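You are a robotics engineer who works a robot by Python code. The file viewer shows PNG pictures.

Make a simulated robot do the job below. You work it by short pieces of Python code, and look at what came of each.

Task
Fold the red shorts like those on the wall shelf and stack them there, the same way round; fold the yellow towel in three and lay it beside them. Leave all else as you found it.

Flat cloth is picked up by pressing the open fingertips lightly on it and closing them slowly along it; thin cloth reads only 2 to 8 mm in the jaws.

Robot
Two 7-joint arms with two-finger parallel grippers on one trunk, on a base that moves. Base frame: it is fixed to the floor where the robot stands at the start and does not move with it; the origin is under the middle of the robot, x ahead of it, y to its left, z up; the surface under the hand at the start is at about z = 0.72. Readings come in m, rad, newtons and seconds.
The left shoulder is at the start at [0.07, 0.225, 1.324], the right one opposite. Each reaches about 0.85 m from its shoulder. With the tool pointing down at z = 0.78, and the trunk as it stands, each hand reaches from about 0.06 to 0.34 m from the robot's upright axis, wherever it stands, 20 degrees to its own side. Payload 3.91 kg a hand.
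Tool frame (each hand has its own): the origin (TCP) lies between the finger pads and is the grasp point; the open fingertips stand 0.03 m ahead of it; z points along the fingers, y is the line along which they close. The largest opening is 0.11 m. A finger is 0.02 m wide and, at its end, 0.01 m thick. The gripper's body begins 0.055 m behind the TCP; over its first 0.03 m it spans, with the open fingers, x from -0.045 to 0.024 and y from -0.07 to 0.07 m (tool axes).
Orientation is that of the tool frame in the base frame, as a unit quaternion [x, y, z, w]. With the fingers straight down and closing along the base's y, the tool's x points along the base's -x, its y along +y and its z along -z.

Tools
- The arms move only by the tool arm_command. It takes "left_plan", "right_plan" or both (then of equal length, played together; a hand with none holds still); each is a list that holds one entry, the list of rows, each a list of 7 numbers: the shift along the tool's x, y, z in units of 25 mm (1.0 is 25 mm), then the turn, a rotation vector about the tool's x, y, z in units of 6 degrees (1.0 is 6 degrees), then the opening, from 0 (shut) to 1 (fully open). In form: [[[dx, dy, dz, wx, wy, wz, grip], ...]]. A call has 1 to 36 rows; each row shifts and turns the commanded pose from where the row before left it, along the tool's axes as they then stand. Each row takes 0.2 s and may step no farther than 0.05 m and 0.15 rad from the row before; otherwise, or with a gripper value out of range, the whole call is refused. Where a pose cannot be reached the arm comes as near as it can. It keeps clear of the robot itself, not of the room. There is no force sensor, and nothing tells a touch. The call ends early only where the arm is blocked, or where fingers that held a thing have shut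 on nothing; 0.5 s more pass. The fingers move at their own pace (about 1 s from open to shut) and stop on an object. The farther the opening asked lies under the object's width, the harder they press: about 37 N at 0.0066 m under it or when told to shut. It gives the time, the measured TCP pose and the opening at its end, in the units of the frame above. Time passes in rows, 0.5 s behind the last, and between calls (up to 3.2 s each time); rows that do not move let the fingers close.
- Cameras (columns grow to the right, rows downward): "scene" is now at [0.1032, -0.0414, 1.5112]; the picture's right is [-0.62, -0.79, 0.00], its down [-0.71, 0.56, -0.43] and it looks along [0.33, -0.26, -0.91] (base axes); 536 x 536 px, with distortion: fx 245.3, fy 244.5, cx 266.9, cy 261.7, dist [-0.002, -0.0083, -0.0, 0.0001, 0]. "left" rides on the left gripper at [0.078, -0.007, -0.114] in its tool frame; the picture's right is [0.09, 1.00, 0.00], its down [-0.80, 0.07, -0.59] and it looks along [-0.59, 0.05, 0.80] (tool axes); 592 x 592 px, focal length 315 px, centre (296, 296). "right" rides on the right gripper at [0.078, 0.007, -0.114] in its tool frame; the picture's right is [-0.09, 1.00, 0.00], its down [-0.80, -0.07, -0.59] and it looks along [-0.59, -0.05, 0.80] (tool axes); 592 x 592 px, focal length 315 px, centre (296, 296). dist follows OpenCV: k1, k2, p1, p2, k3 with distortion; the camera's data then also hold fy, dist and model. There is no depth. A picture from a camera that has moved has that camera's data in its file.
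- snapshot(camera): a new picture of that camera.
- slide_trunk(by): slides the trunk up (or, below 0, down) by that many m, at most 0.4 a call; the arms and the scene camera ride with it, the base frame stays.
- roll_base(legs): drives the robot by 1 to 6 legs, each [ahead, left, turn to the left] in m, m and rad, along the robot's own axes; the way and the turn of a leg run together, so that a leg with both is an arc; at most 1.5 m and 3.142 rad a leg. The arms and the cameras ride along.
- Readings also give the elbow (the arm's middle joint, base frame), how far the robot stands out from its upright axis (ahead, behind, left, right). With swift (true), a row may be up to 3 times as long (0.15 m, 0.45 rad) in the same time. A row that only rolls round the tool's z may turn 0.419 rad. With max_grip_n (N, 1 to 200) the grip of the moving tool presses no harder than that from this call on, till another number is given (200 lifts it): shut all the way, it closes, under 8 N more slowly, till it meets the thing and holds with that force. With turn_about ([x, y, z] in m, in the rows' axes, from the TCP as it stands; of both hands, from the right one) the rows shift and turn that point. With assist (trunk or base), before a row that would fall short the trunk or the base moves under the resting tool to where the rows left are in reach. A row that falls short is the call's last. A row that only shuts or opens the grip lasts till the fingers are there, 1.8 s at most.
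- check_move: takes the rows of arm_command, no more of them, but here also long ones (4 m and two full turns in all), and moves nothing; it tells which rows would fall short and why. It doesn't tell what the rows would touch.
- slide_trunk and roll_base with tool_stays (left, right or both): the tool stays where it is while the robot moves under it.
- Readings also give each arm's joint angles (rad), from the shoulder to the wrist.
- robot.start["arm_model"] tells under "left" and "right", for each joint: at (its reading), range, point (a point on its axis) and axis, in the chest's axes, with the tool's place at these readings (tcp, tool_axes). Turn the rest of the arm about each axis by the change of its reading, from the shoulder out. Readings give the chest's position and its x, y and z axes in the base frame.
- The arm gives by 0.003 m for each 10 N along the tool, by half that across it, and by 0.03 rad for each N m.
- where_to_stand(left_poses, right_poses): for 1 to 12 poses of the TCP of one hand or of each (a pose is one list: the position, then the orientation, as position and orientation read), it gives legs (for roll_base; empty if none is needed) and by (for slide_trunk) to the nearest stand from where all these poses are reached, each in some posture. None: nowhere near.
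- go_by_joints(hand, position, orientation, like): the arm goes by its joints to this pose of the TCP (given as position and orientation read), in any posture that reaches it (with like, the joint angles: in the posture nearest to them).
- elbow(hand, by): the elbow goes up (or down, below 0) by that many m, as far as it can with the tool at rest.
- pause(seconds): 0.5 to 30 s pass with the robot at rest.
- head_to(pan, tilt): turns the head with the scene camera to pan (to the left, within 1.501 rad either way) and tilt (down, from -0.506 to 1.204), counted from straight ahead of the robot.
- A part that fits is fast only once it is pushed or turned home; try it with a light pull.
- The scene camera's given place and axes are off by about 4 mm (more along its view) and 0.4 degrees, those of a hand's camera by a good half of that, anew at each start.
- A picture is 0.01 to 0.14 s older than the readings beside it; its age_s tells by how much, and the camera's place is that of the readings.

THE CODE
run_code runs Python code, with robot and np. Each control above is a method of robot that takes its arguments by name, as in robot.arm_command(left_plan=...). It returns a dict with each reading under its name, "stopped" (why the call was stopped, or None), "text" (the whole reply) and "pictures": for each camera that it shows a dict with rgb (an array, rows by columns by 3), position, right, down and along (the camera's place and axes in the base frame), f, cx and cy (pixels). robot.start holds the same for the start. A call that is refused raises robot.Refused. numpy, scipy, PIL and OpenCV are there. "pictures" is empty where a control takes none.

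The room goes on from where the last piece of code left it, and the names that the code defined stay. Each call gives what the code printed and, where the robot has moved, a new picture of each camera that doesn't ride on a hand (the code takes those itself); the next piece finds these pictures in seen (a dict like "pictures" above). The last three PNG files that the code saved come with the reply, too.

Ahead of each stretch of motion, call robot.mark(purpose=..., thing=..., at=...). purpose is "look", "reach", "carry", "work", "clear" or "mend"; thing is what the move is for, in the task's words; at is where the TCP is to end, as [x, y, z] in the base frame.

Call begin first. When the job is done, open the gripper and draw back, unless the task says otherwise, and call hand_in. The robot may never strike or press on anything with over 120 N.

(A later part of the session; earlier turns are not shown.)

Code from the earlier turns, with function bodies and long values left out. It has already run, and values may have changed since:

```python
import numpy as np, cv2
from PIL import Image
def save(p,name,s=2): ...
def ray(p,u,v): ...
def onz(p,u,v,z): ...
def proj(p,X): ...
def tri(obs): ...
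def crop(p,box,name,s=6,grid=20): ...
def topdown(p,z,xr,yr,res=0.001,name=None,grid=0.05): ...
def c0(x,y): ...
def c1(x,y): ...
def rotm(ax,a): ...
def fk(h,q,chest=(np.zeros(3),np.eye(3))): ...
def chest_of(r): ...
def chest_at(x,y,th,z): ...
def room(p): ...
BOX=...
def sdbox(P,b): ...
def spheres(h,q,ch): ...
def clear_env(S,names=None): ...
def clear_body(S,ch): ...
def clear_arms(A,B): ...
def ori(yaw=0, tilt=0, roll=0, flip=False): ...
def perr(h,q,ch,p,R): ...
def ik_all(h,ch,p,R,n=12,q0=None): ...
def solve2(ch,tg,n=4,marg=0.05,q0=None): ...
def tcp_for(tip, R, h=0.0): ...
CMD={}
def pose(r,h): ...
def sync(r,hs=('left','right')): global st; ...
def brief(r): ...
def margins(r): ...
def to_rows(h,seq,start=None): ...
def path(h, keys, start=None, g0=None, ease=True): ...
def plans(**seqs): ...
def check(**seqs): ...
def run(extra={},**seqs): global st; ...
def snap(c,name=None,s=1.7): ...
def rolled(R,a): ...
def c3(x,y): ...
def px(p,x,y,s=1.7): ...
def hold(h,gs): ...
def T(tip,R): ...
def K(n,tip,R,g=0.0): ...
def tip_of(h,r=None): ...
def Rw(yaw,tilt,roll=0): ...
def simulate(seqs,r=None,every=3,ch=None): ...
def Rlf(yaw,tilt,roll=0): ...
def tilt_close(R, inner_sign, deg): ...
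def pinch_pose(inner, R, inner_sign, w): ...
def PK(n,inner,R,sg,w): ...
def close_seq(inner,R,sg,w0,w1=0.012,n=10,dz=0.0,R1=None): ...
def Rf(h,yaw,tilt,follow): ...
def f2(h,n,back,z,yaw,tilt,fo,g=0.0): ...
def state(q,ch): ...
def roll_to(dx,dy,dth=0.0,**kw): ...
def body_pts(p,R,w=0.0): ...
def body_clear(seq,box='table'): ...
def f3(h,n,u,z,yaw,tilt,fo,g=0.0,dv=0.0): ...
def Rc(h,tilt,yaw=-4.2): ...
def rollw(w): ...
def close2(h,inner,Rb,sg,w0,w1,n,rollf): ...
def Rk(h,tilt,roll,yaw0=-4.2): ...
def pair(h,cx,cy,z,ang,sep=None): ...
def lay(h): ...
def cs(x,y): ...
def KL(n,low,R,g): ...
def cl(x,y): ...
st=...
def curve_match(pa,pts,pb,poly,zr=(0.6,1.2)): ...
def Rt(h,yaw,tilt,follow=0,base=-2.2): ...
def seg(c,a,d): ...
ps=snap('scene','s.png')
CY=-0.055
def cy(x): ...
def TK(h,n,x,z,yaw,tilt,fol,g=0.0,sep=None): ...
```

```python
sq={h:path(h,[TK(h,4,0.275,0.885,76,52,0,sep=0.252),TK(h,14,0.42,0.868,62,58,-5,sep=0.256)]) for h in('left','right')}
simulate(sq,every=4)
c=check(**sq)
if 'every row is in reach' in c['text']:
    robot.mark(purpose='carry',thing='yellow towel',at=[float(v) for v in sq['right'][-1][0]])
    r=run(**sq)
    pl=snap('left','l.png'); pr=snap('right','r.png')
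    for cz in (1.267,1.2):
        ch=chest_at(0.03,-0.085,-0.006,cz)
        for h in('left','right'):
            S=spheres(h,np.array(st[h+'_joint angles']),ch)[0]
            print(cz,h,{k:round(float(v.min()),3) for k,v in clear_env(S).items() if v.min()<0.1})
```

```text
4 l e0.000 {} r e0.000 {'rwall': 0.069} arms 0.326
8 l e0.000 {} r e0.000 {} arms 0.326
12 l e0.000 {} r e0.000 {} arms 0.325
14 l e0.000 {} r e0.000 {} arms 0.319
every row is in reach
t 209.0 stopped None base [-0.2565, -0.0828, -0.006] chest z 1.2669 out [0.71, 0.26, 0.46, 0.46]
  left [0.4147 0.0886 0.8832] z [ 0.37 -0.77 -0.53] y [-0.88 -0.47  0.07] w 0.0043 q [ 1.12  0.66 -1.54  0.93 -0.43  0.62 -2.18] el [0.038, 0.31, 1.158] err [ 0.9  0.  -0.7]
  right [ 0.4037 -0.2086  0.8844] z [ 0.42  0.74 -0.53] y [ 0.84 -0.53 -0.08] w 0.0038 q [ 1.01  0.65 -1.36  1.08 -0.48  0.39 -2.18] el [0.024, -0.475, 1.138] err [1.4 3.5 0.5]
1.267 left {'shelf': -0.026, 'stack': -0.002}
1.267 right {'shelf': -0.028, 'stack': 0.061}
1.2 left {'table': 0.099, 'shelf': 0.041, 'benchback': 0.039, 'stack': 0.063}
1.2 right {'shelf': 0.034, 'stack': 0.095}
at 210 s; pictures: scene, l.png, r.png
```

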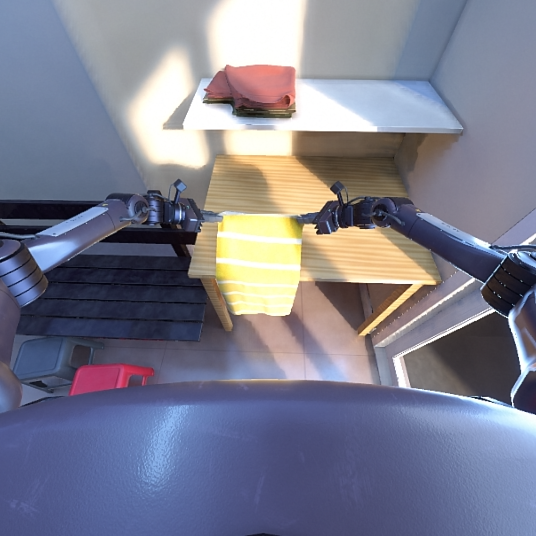

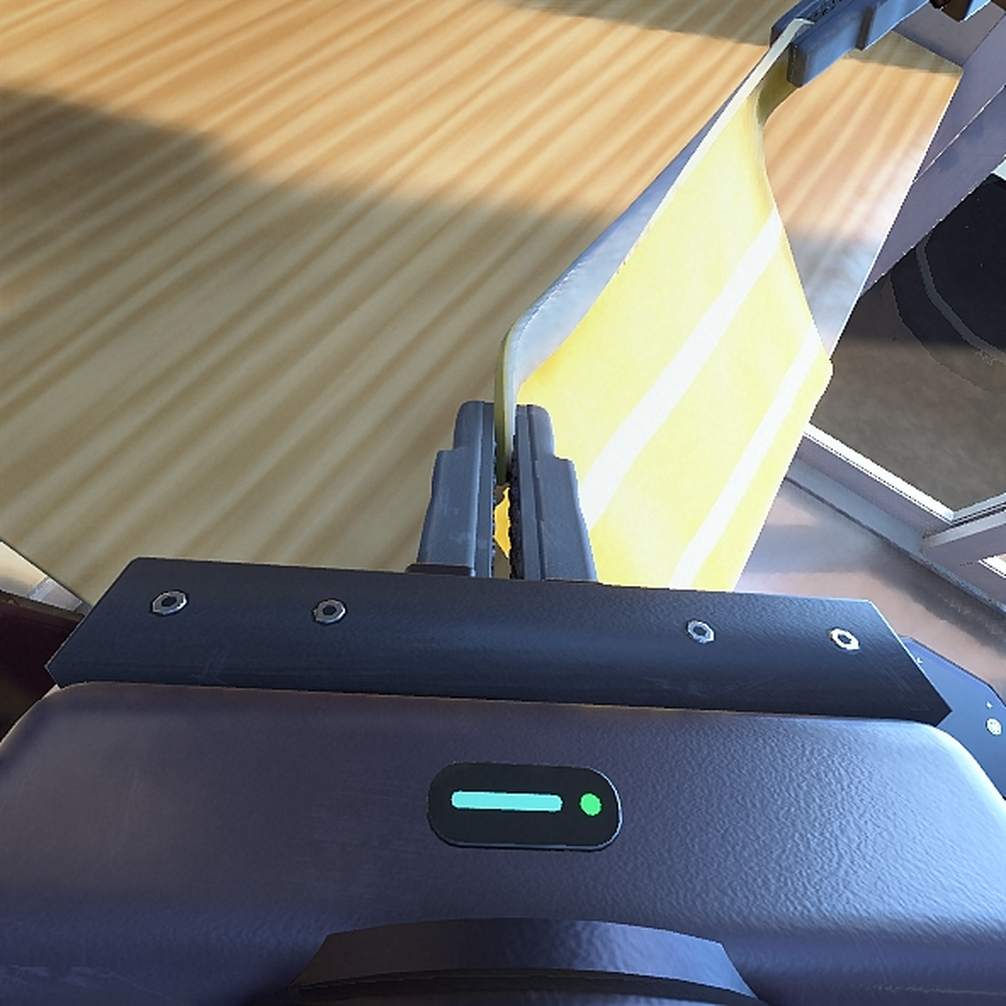

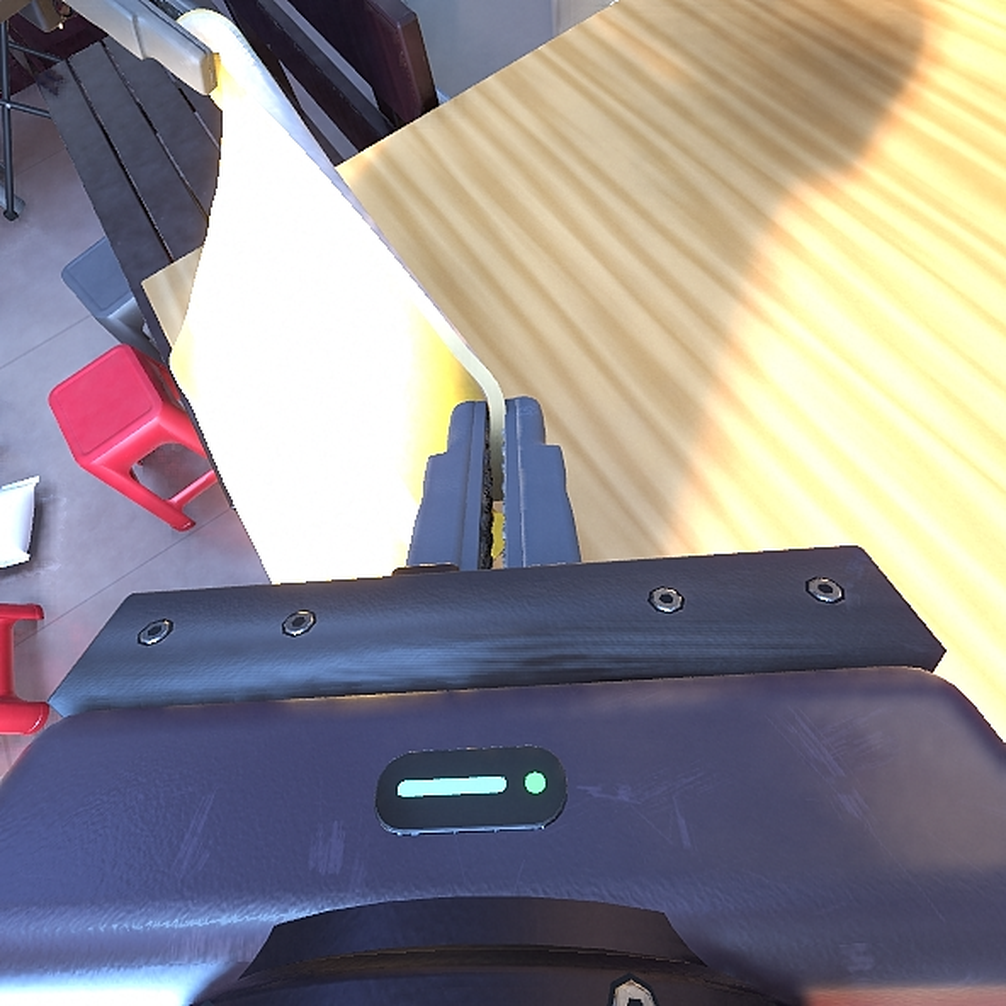

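```python
robot.mark(purpose='carry',thing='yellow towel',at=[0.68,-0.21,0.81])
r=robot.slide_trunk(by=-0.076); sync(r); brief(r)
for h in('left','right'):
    ch=chest_at(0.02,-0.09,-0.006,st['chest position'][2])
    S=spheres(h,np.array(st[h+'_joint angles']),ch)[0]
    cl={k:round(float(v.min()),3) for k,v in clear_env(S).items() if v.min()<0.1}; print(h,cl)
    assert min(cl.values())>0.025
r=roll_to(0.272,-0.010)
ps=snap('scene','s.png'); pl=snap('left','l.png'); pr=snap('right','r.png')
print(tip_of('left'),tip_of('right'))
```

```text
t 211.3 stopped None base [-0.2565, -0.0828, -0.006] chest z 1.1899 out [0.71, 0.26, 0.46, 0.46]
  left [0.4143 0.0884 0.8087] z [ 0.37 -0.77 -0.52] y [-0.88 -0.47  0.07] w 0.0043 q [ 1.13  0.66 -1.57  0.94 -0.4   0.62 -2.15] el [0.039, 0.312, 1.085] err [0. 0. 0.]
  right [ 0.4029 -0.2088  0.8089] z [ 0.42  0.74 -0.53] y [ 0.84 -0.53 -0.07] w 0.0038 q [ 1.02  0.66 -1.37  1.09 -0.47  0.39 -2.18] el [0.024, -0.476, 1.062] err [0. 0. 0.]
left {'table': 0.091, 'shelf': 0.049, 'benchback': 0.027, 'stack': 0.072}
right {'table': 0.092, 'shelf': 0.047}
t 214.2 stopped None base [0.014, -0.089, 0.001] chest z 1.1898 out [0.71, 0.26, 0.46, 0.46]
  left [0.6859 0.081  0.8075] z [ 0.37 -0.76 -0.53] y [-0.88 -0.47  0.07] w 0.0043 q [ 1.13  0.66 -1.57  0.94 -0.4   0.63 -2.15] el [0.31, 0.303, 1.085] err [0. 0. 0.]
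  right [ 0.6755 -0.2161  0.8076] z [ 0.42  0.74 -0.53] y [ 0.84 -0.53 -0.08] w 0.0038 q [ 1.02  0.66 -1.37  1.08 -0.47  0.39 -2.18] el [0.297, -0.484, 1.062] err [0. 0. 0.]
[0.697  0.0581 0.7917] [ 0.688  -0.194   0.7917]
at 216 s; pictures: scene, s.png, l.png, r.png
```

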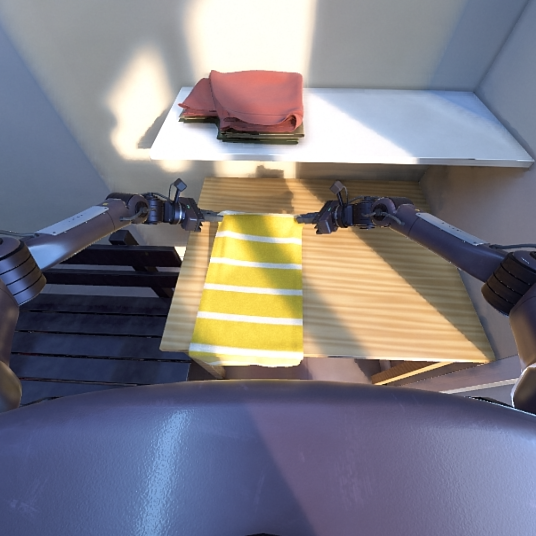

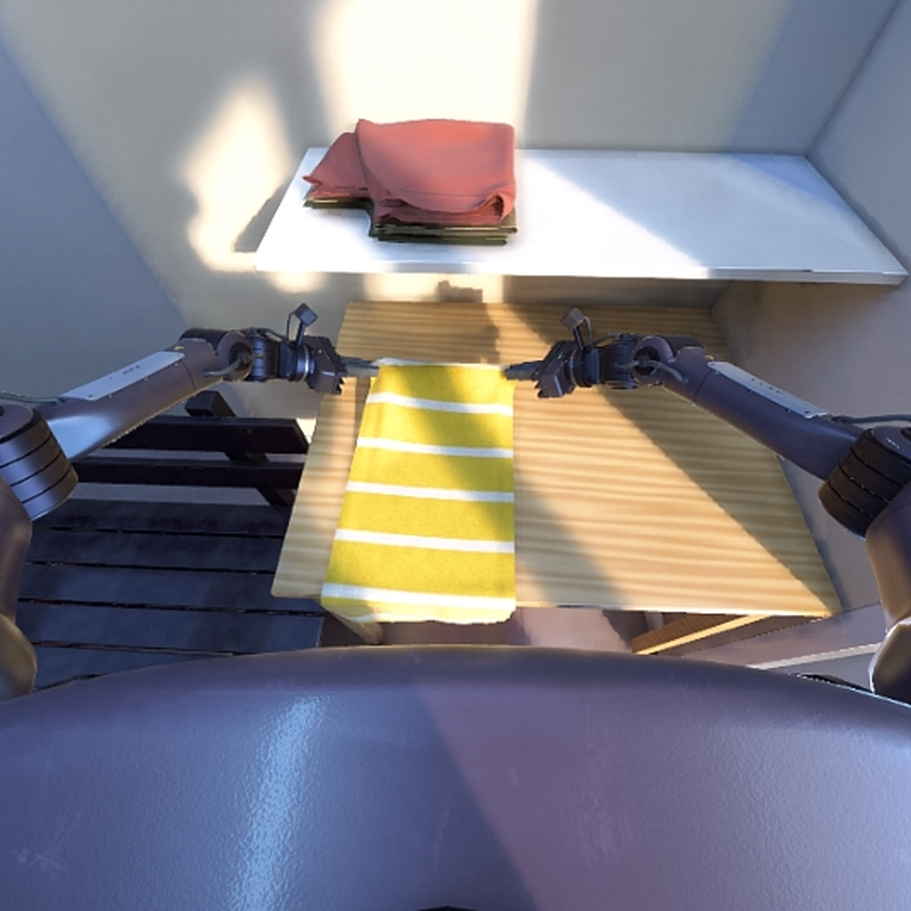

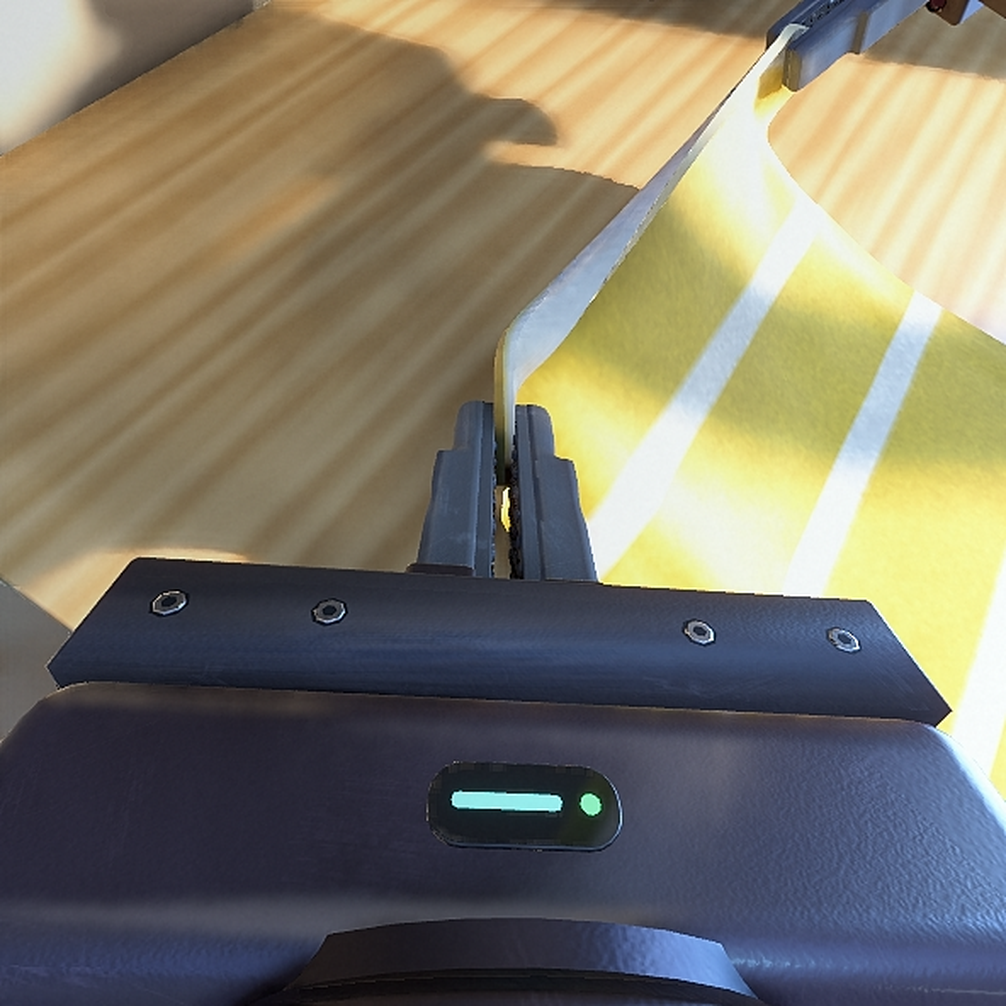

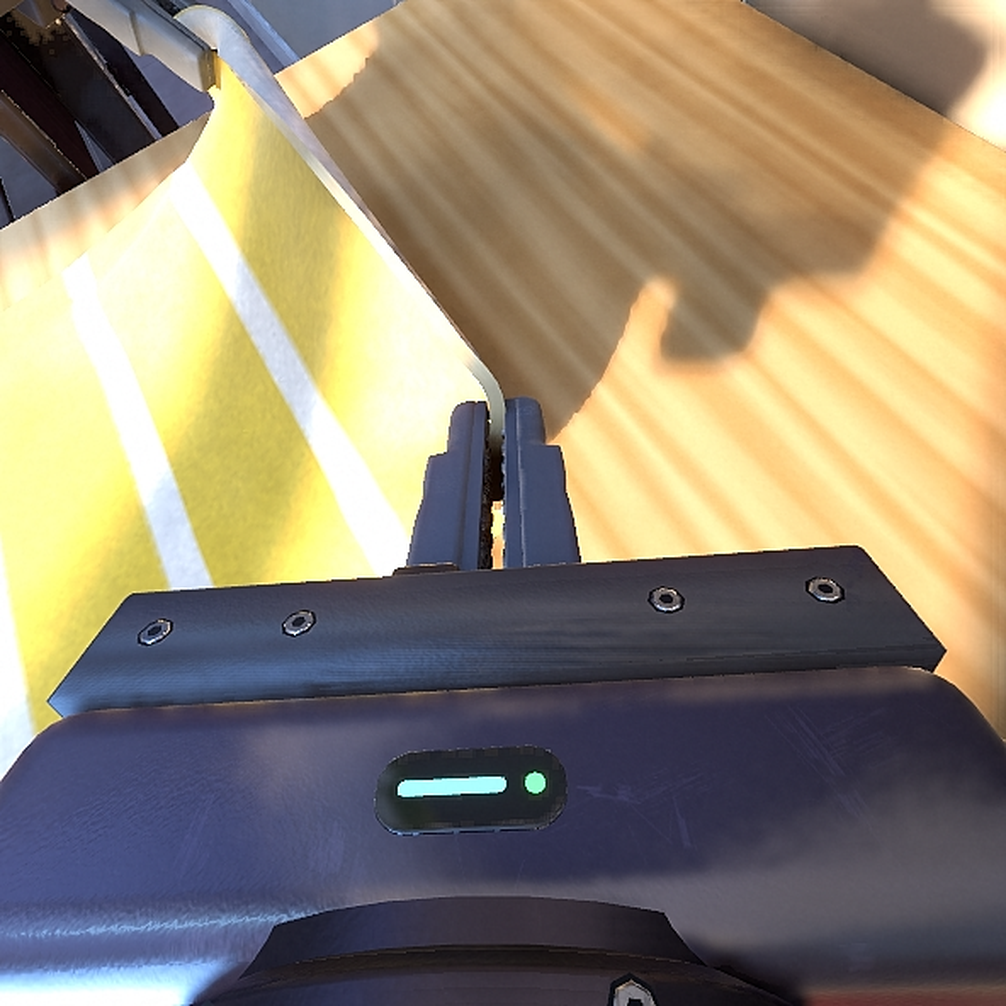

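```python
topdown(ps,0.724,(0.18,0.82),(-0.32,0.24),0.0007,'td.png')
crop(ps,(175,325,315,385),'c.png',7)
crop(ps,(200,195,320,265),'c2.png',8)
ps_drag=ps
```

```text
at 216 s; pictures: td.png, c.png, c2.png
```

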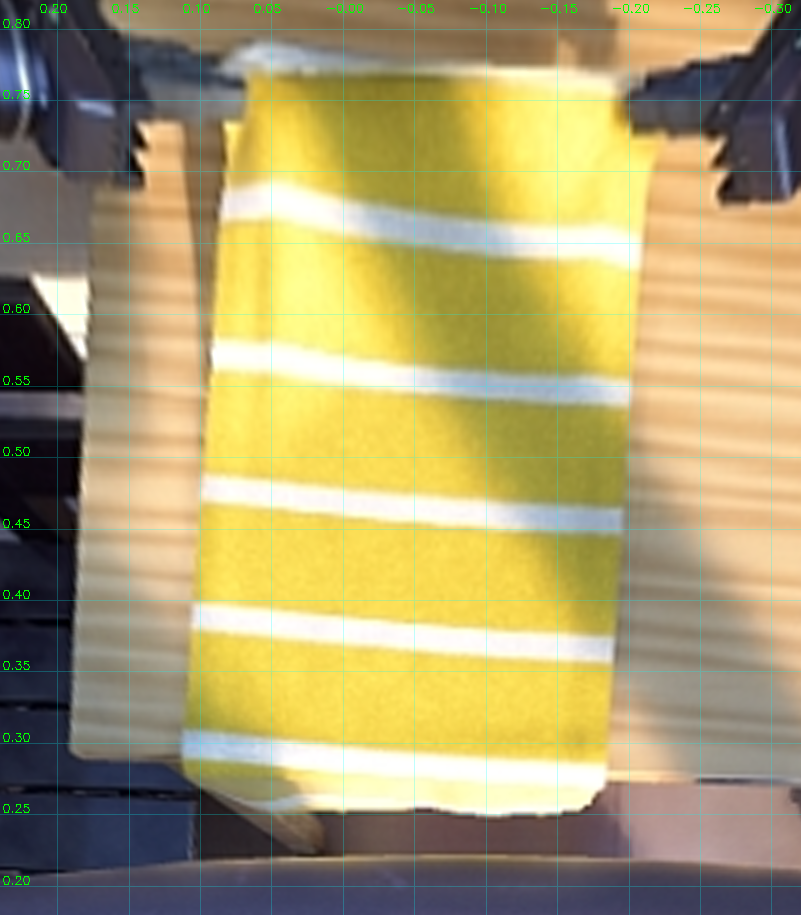

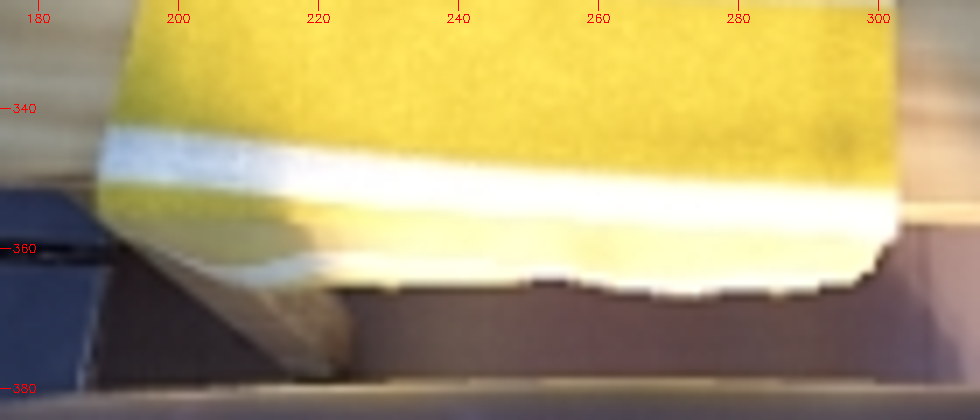

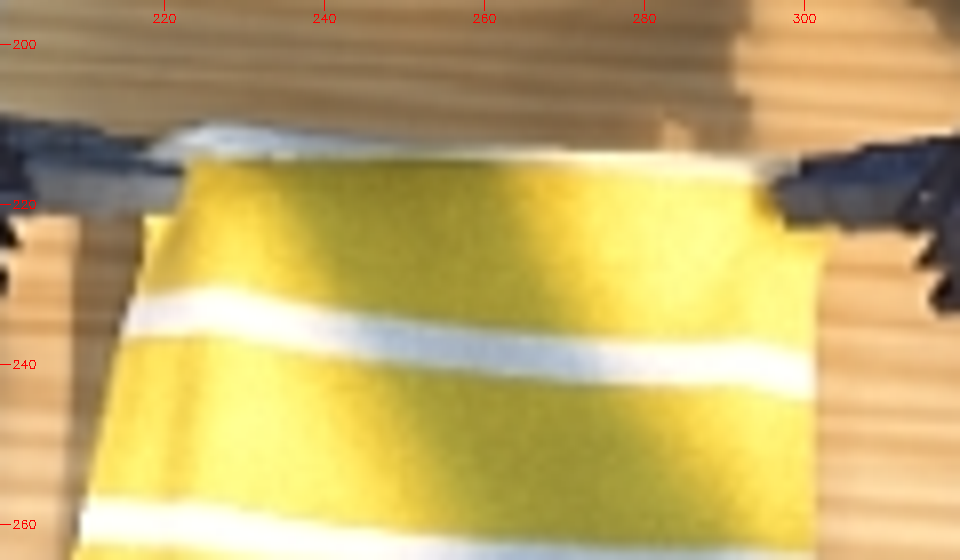

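```python
u=np.array([np.cos(np.radians(-4)),np.sin(np.radians(-4)),0])
t0={h:tip_of(h) for h in('left','right')}
t0['left'][1]-=0.001; t0['right'][1]+=0.0
def FK(h,n,dx,z,yaw,tilt,fol,g=0.0,dy=0):
    p=t0[h]+u*dx; p[2]=z; p[1]+=dy; return K(n,p,Rt(h,yaw,tilt,fol),g)
END={'left':0.486-0.697,'right':0.458-0.688}
sq={}
for h in('left','right'):
    e=END[h]; k=(e+0.22)
    sq[h]=path(h,[FK(h,6,0.056,0.785,60,59,-5)])
    s2=path(h,[FK(h,4,0.015+0.15*k,0.812,60,59,0),FK(h,8,-0.045+0.4*k,0.842,60,58,8),FK(h,12,-0.11+0.65*k,0.846,61,57,20),FK(h,16,-0.175+0.9*k,0.81,62,56,32),FK(h,21,e,0.762,62,55,42)],start=sq[h][-1][:2])
    sq[h]+=s2
q=simulate(sq,every=2); print(q)
print(body_clear(sq['left'])[-4:],body_clear(sq['right'])[-4:])
c=check(**sq)
```

```text
2 l e0.000 {'shelf': 0.057, 'benchback': 0.026} r e0.000 {'shelf': 0.042} arms 0.314
4 l e0.000 {'shelf': 0.046, 'benchback': 0.038} r e0.000 {'shelf': 0.032} arms 0.311
6 l e0.000 {'shelf': 0.039, 'benchback': 0.037} r e0.000 {'shelf': 0.026} arms 0.310
8 l e0.000 {'shelf': 0.042, 'benchback': 0.044} r e0.000 {'shelf': 0.028} arms 0.311
10 l e0.000 {'shelf': 0.043, 'benchback': 0.046, 'stack': 0.065} r e0.000 {'shelf': 0.034} arms 0.313
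12 l e0.000 {'shelf': 0.027, 'benchback': 0.05, 'stack': 0.052} r e0.000 {'shelf': 0.027} arms 0.315
14 l e0.000 {'shelf': 0.017, 'benchback': 0.07, 'stack': 0.054} r e0.000 {'shelf': 0.021} arms 0.318
16 l e0.000 {'shelf': 0.053} r e0.000 {'shelf': 0.062} arms 0.326
18 l e0.000 {} r e0.000 {'rwall': 0.057} arms 0.319
20 l e0.000 {} r e0.000 {'rwall': 0.048} arms 0.312
22 l e0.000 {'benchback': 0.062} r e0.000 {'rwall': 0.044} arms 0.307
24 l e0.000 {'table': 0.062, 'benchback': 0.058} r e0.000 {'table': 0.062, 'rwall': 0.044} arms 0.305
26 l e0.000 {'table': 0.048, 'benchback': 0.057} r e0.000 {'table': 0.048, 'rwall': 0.045} arms 0.302
27 l e0.000 {'table': 0.041, 'benchback': 0.057} r e0.000 {'table': 0.041, 'rwall': 0.046} arms 0.302
{'left': array([ 1.0707,  1.1936, -1.8443,  1.7699, -0.1023,  0.2867, -2.9453]), 'right': array([ 0.806 ,  1.1245, -1.6115,  1.9192, -0.0892,  0.0019, -2.9673])}
[0.046, 0.039, 0.032, 0.025] [0.046, 0.039, 0.032, 0.025]
every row is in reach
at 216 s; pictures: scene
```

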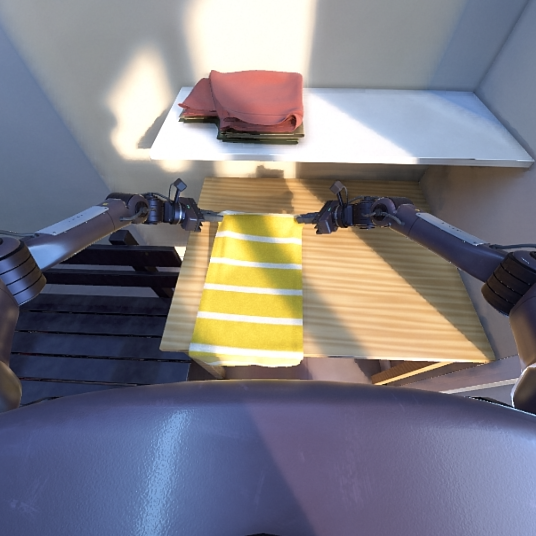

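```python
sq={h:path(h,[FK(h,6,0.056,0.780,60,60,-3)]) for h in('left','right')}
simulate(sq,every=2)
robot.mark(purpose='carry',thing='yellow towel',at=[float(v) for v in sq['right'][-1][0]])
r=run(**sq)
ps=snap('scene'); pl=snap('left','l.png'); pr=snap('right','r.png')
topdown(ps,0.724,(0.18,0.86),(-0.32,0.24),0.0007,'td.png');
```

```text
2 l e0.000 {'shelf': 0.059, 'benchback': 0.025} r e0.000 {'shelf': 0.044} arms 0.315
4 l e0.000 {'shelf': 0.051, 'benchback': 0.032} r e0.000 {'shelf': 0.037} arms 0.314
6 l e0.000 {'shelf': 0.048, 'benchback': 0.03} r e0.000 {'shelf': 0.035} arms 0.313
t 218.1 stopped None base [0.0142, -0.089, 0.001] chest z 1.1899 out [0.76, 0.26, 0.37, 0.4]
  left [0.743  0.0752 0.7944] z [ 0.4  -0.77 -0.5 ] y [-0.88 -0.48  0.05] w 0.0043 q [ 1.15  0.29 -1.69  0.29 -0.3   0.92 -2.11] el [0.351, 0.201, 1.068] err [ 2.2 -0.9 -0.6]
  right [ 0.731  -0.2194  0.7949] z [ 0.46  0.73 -0.5 ] y [ 0.83 -0.55 -0.05] w 0.0035 q [ 1.08  0.43 -1.43  0.67 -0.43  0.56 -2.22] el [0.332, -0.424, 1.061] err [ 0.9  0.5 -0.1]
at 219 s; pictures: scene, l.png, r.png, td.png
```

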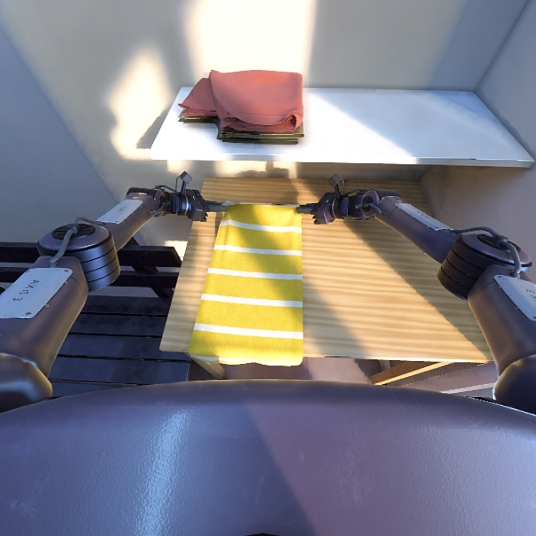

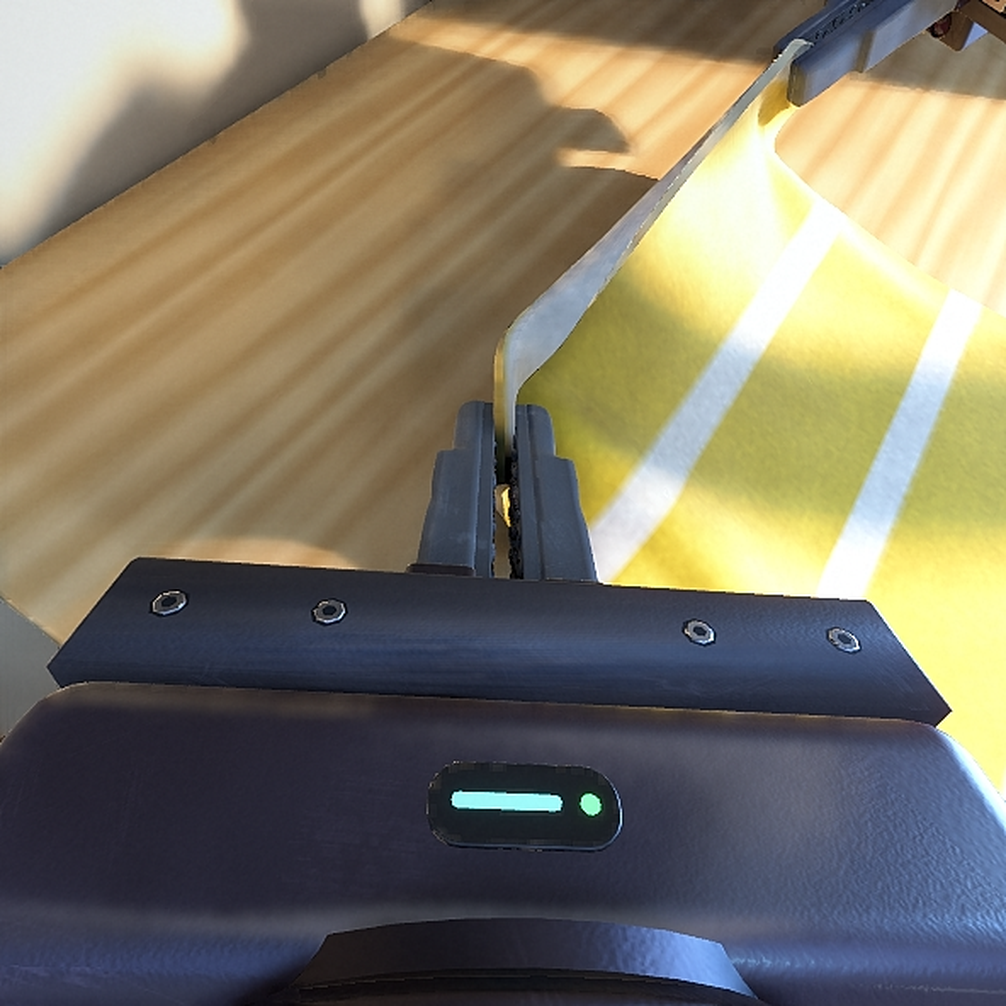

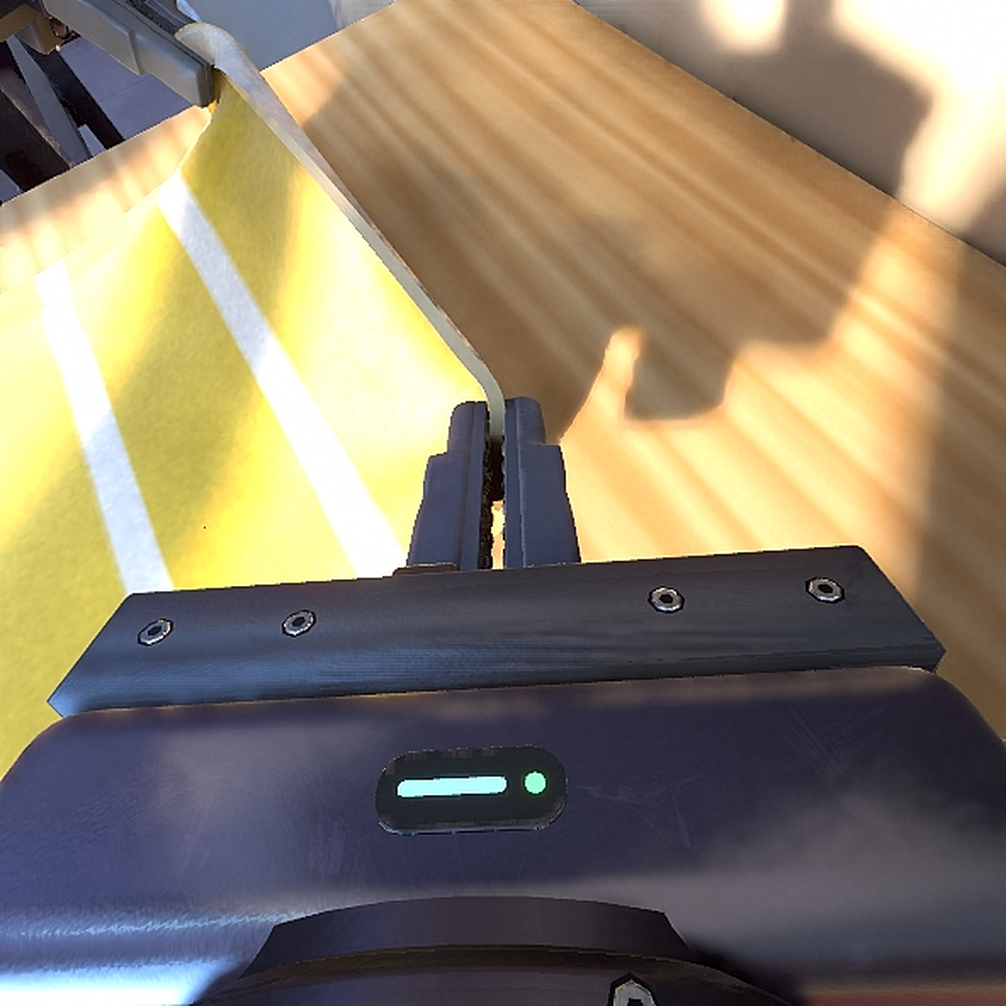

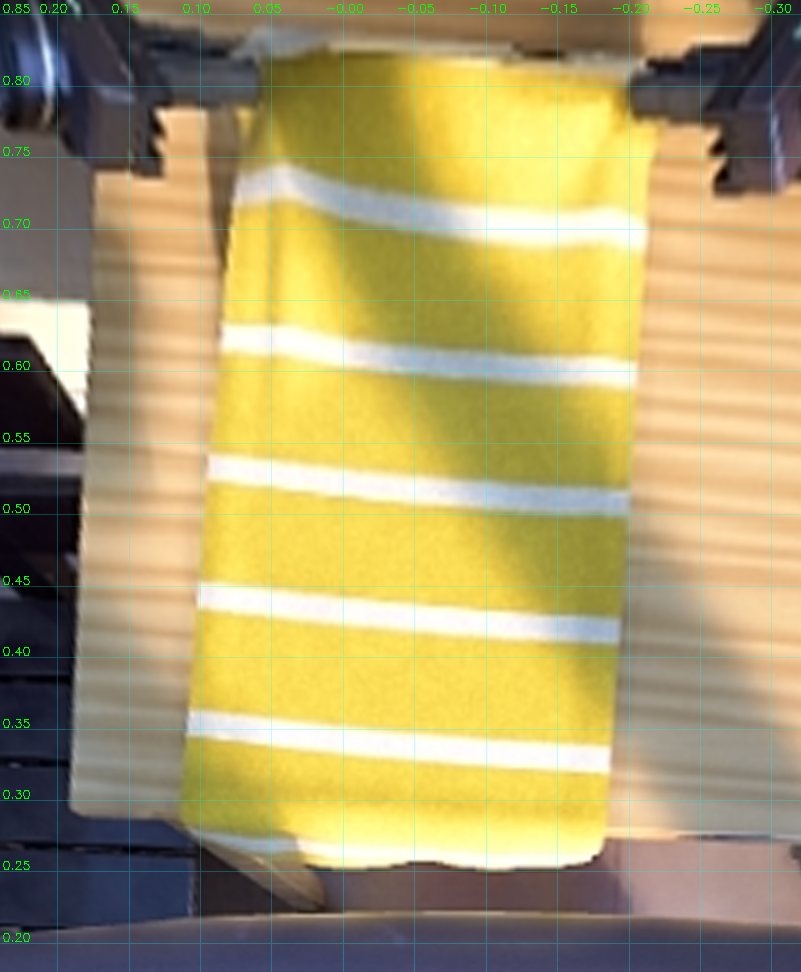

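```python
END={'left':0.478-0.697,'right':0.452-0.688}
sq={}
for h in('left','right'):
    e=END[h]; k=(e+0.225)
    sq[h]=path(h,[FK(h,4,0.015+0.15*k,0.802,60,60,4),FK(h,8,-0.05+0.4*k,0.826,60,59,15),FK(h,12,-0.118+0.65*k,0.838,61,57,25),FK(h,16,-0.182+0.9*k,0.805,62,56,34),FK(h,21,e,0.756,62,55,40)])
q=simulate(sq,every=2); print(q)
print(body_clear(sq['left'])[-4:],body_clear(sq['right'])[-4:])
c=check(**sq)
if 'every row is in reach' in c['text']:
    robot.mark(purpose='work',thing='yellow towel',at=[float(v) for v in sq['right'][-1][0]])
    r=run(**sq)
    ps=snap('scene'); pl=snap('left','l.png'); pr=snap('right','r.png')
    topdown(ps,0.728,(0.18,0.75),(-0.32,0.24),0.0007,'td.png');
```

```text
2 l e0.000 {'shelf': 0.05, 'benchback': 0.035} r e0.000 {'shelf': 0.036} arms 0.315
4 l e0.000 {'shelf': 0.053, 'benchback': 0.039} r e0.000 {'shelf': 0.043} arms 0.317
6 l e0.000 {'shelf': 0.041, 'benchback': 0.041, 'stack': 0.067} r e0.000 {'shelf': 0.041} arms 0.321
8 l e0.000 {'shelf': 0.04, 'benchback': 0.052} r e0.000 {'shelf': 0.044} arms 0.326
10 l e0.000 {'benchback': 0.06} r e0.000 {} arms 0.325
12 l e0.000 {} r e0.000 {'rwall': 0.055} arms 0.315
14 l e0.000 {'benchback': 0.07} r e0.000 {'rwall': 0.046} arms 0.310
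16 l e0.000 {'benchback': 0.062} r e0.000 {'rwall': 0.043} arms 0.307
18 l e0.000 {'table': 0.058, 'benchback': 0.06} r e0.000 {'table': 0.058, 'rwall': 0.043} arms 0.305
20 l e0.000 {'table': 0.043, 'benchback': 0.059} r e0.000 {'table': 0.043, 'rwall': 0.044} arms 0.303
21 l e0.000 {'table': 0.036, 'benchback': 0.058} r e0.000 {'table': 0.036, 'rwall': 0.045} arms 0.302
{'left': array([ 1.0516,  1.2008, -1.8522,  1.777 , -0.0822,  0.2836, -2.9243]), 'right': array([ 0.7983,  1.1229, -1.6317,  1.9198, -0.0648, -0.0018, -2.945 ])}
[0.041, 0.034, 0.027, 0.02] [0.041, 0.034, 0.027, 0.02]
every row is in reach
t 224.9 stopped None base [0.0142, -0.089, 0.001] chest z 1.1896 out [0.49, 0.26, 0.57, 0.56]
  left [0.4668 0.0942 0.7738] z [ 0.36 -0.74 -0.57] y [-0.85 -0.   -0.53] w 0.0043 q [ 0.93  1.22 -1.7   1.78 -0.13  0.28 -2.96] el [0.182, 0.409, 1.115] err [-1.1 -0.3  0.6]
  right [ 0.4396 -0.1984  0.773 ] z [ 0.41  0.71 -0.57] y [ 0.85 -0.07  0.53] w 0.0035 q [ 0.78  1.12 -1.61  1.93 -0.07 -0.01 -2.95] el [0.186, -0.578, 1.084] err [-0.7  0.4 -0.2]
at 225 s; pictures: scene, l.png, r.png, td.png
```

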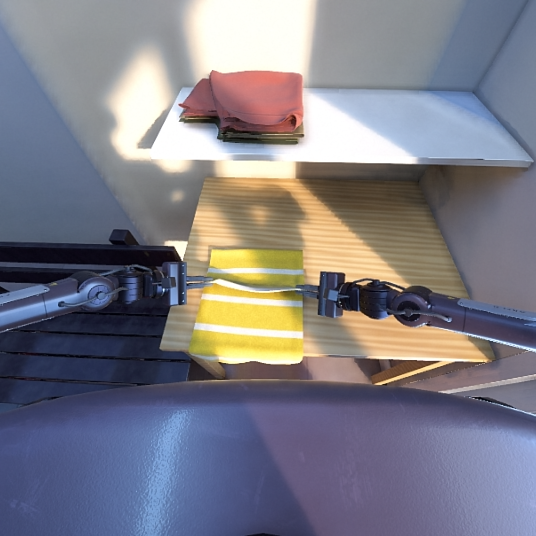

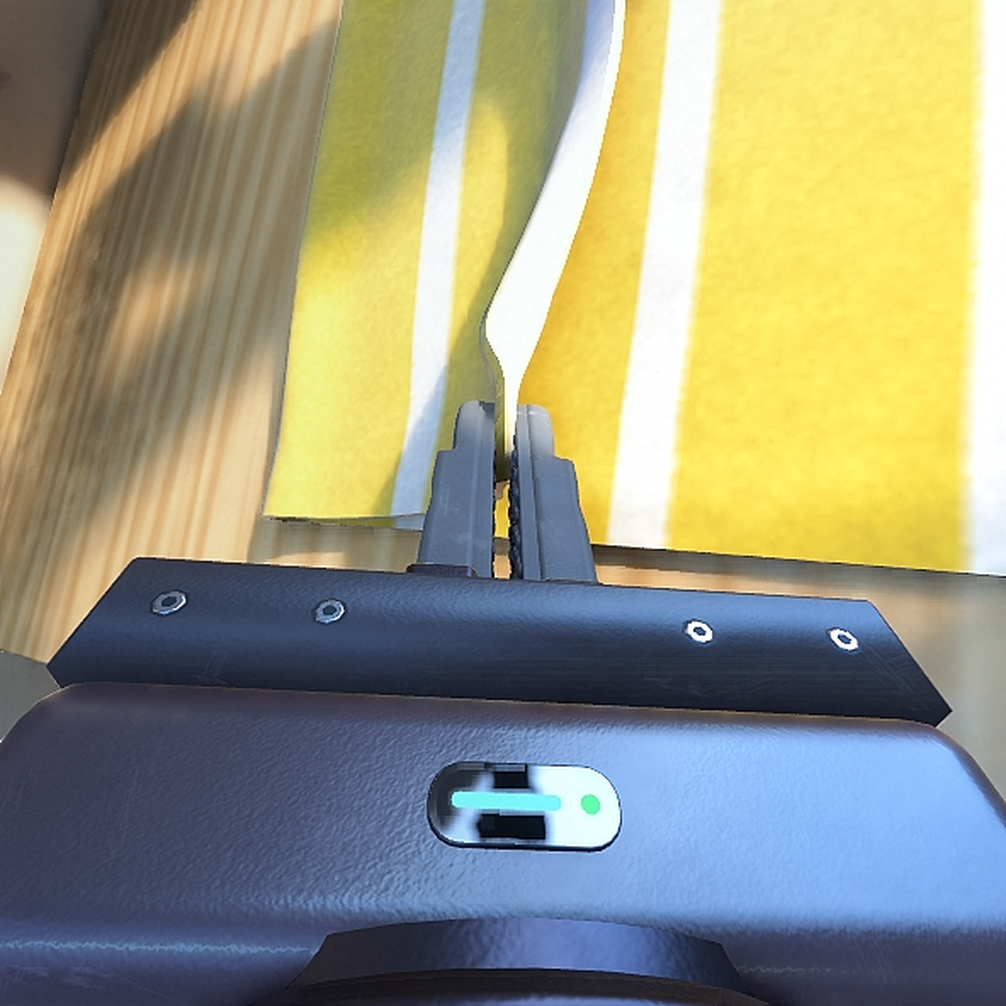

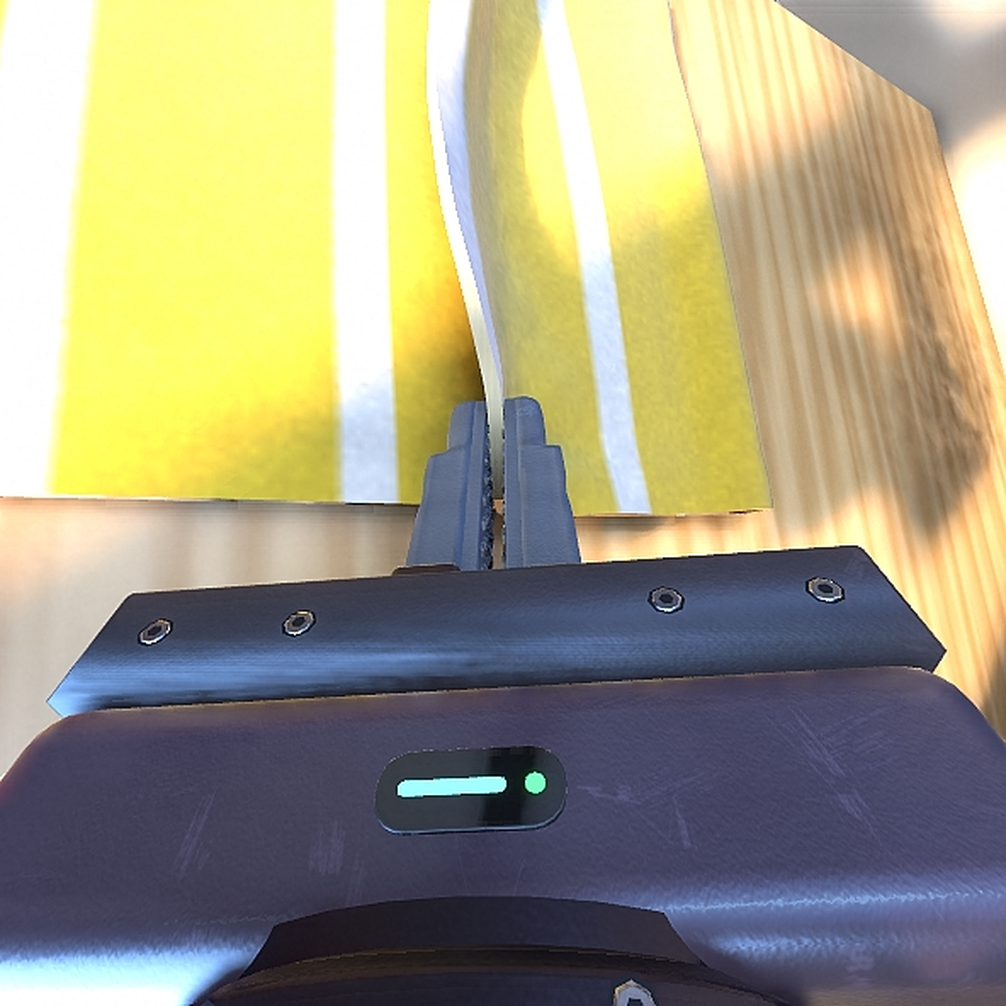

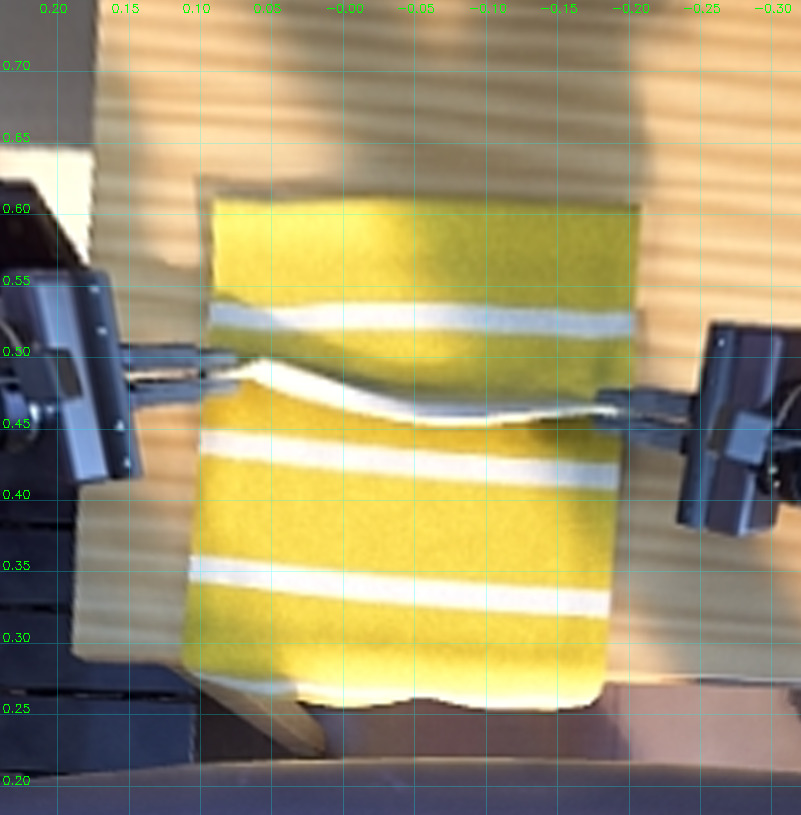

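```python
a=topdown(pl,0.73,(0.3,0.68),(-0.05,0.15),0.0005,None,0.02); b=topdown(pr,0.73,(0.3,0.68),(-0.25,-0.05),0.0005,None,0.02)
Image.fromarray(np.hstack([a,b])).save('td.png')
crop(pl,(130,180,400,350),'c.png',3.5); crop(pr,(190,170,480,340),'c2.png',3.5)
print(tip_of('left'),tip_of('right'))
```

```text
Traceback (most recent call last):
  File "code92", line 3, in <module>
    crop(pl,(130,180,400,350),'c.png',3.5); crop(pr,(190,170,480,340),'c2.png',3.5)
    ~~~~^^^^^^^^^^^^^^^^^^^^^^^^^^^^^^^^^^
  File "code3", line 5, in crop
    im=Image.fromarray(p['rgb']).crop(box); im=im.resize((im.width*s,im.height*s),Image.BICUBIC)
                                               ~~~~~~~~~^^^^^^^^^^^^^^^^^^^^^^^^^^^^^^^^^^^^^^^^
TypeError: 'float' object cannot be interpreted as an integer
at 225 s; pictures: td.png
```

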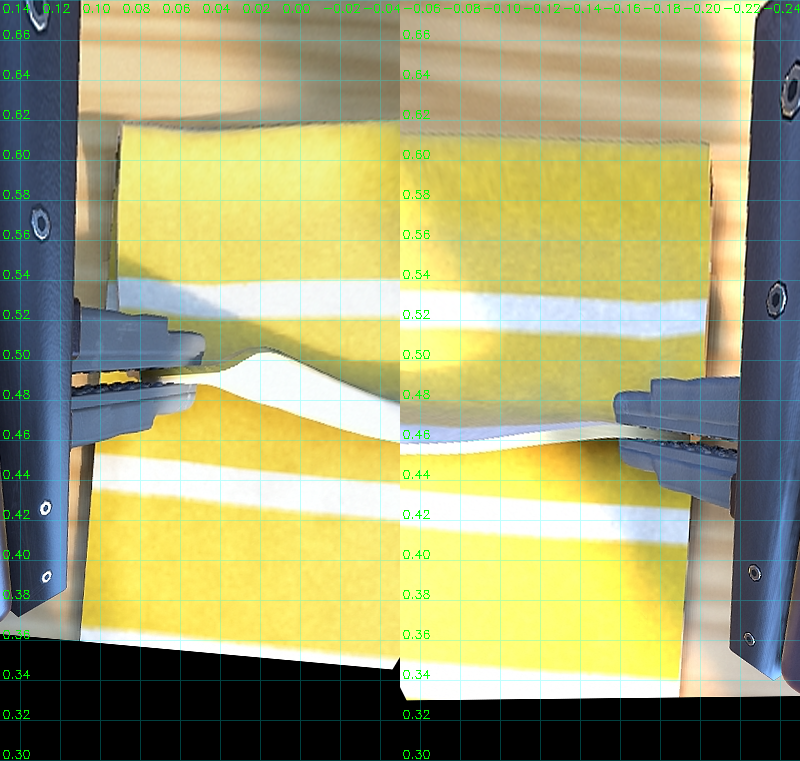

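```python
for bx,by in [(0.014,-0.089),(-0.07,-0.06),(-0.09,-0.05)]:
    ch=chest_at(bx,by,0,1.19)
    for name,pts,yaw,tilt,fol in [('pinch',{'left':(0.62,0.07,0.722),'right':(0.61,-0.18,0.722)},72,38,0),('pull',{'left':(0.645,0.07,0.75),'right':(0.635,-0.18,0.75)},68,45,0),('end',{'left':(0.33,0.085,0.755),'right':(0.315,-0.165,0.755)},62,48,25)]:
        tg={h:K(1,pts[h],Rt(h,yaw,tilt,fol))[1:3] for h in('left','right')}
        seq={h:path(h,[(8,tg[h][0]+np.array([0,0,0.0]),tg[h][1],0)],start=(CMD[h][0]+np.array([bx-0.014,by+0.089,0]),CMD[h][1])) for h in tg}
        print(bx,by,name,end=' ')
        q=simulate(seq,every=8,ch=ch); print('    ',q['left'].round(2),q['right'].round(2))
```

```text
0.014 -0.089 pinch 8 l e0.000 {'table': 0.05, 'shelf': 0.069, 'benchback': -0.008} r e0.000 {'table': 0.05, 'shelf': 0.063} arms 0.255
     [ 1.17  0.64 -1.67  1.01 -0.7   0.43 -2.43] [ 1.06  0.6  -1.5   1.15 -0.71  0.19 -2.34]
0.014 -0.089 pull 8 l e0.000 {'table': 0.068, 'benchback': 0.0} r e0.000 {'table': 0.068, 'shelf': 0.059} arms 0.291
     [ 1.16  0.67 -1.63  1.   -0.62  0.51 -2.37] [ 1.05  0.64 -1.46  1.15 -0.62  0.25 -2.29]
0.014 -0.089 end 8 l e0.000 {'table': 0.065} r e0.000 {'table': 0.068, 'rwall': 0.025} arms 0.277
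     [ 0.8   1.51 -1.81  2.16 -0.07  0.09 -2.87] [ 0.6   1.26 -1.72  2.25  0.07 -0.28 -2.88]
-0.07 -0.06 pinch 8 l e0.001 {'table': 0.051, 'benchback': -0.008} r e0.000 {'table': 0.05} arms 0.255
     [ 1.21  0.14 -2.11  0.24 -0.43  0.92 -2.14] [ 1.2   0.26 -1.74  0.45 -0.7   0.61 -2.4 ]
-0.07 -0.06 pull 8 l e0.001 {'table': 0.068, 'benchback': 0.001} r e0.000 {'table': 0.068, 'shelf': 0.065} arms 0.291
     [ 1.2   0.15 -2.07  0.19 -0.27  0.97 -2.01] [ 1.2   0.29 -1.68  0.45 -0.62  0.65 -2.34]
-0.07 -0.06 end 8 l e0.000 {'table': 0.065} r e0.000 {'table': 0.068, 'rwall': 0.055} arms 0.277
     [ 0.9   1.29 -1.72  2.   -0.21  0.06 -2.72] [ 0.74  1.23 -1.61  2.08 -0.14 -0.13 -2.7 ]
-0.09 -0.05 pinch 8 l e0.009 {'table': 0.053, 'benchback': -0.005} r e0.001 {'table': 0.051} arms 0.253
     [ 1.16  0.08 -2.35  0.13 -0.05  0.99 -1.74] [ 1.2   0.13 -2.07  0.22 -0.43  0.87 -2.1 ]
-0.09 -0.05 pull 8 l e0.012 {'benchback': 0.006} r e0.001 {'table': 0.068} arms 0.288
     [ 1.17  0.11 -2.22  0.12 -0.03  0.98 -1.74] [ 1.2   0.15 -2.02  0.2  -0.31  0.9  -2.  ]
-0.09 -0.05 end 8 l e0.000 {'table': 0.065} r e0.000 {'table': 0.068, 'rwall': 0.066} arms 0.277
     [ 0.93  1.23 -1.7   1.95 -0.24  0.05 -2.69] [ 0.77  1.22 -1.59  2.03 -0.18 -0.09 -2.68]
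at 225 s; pictures: none, as the robot has not moved
```

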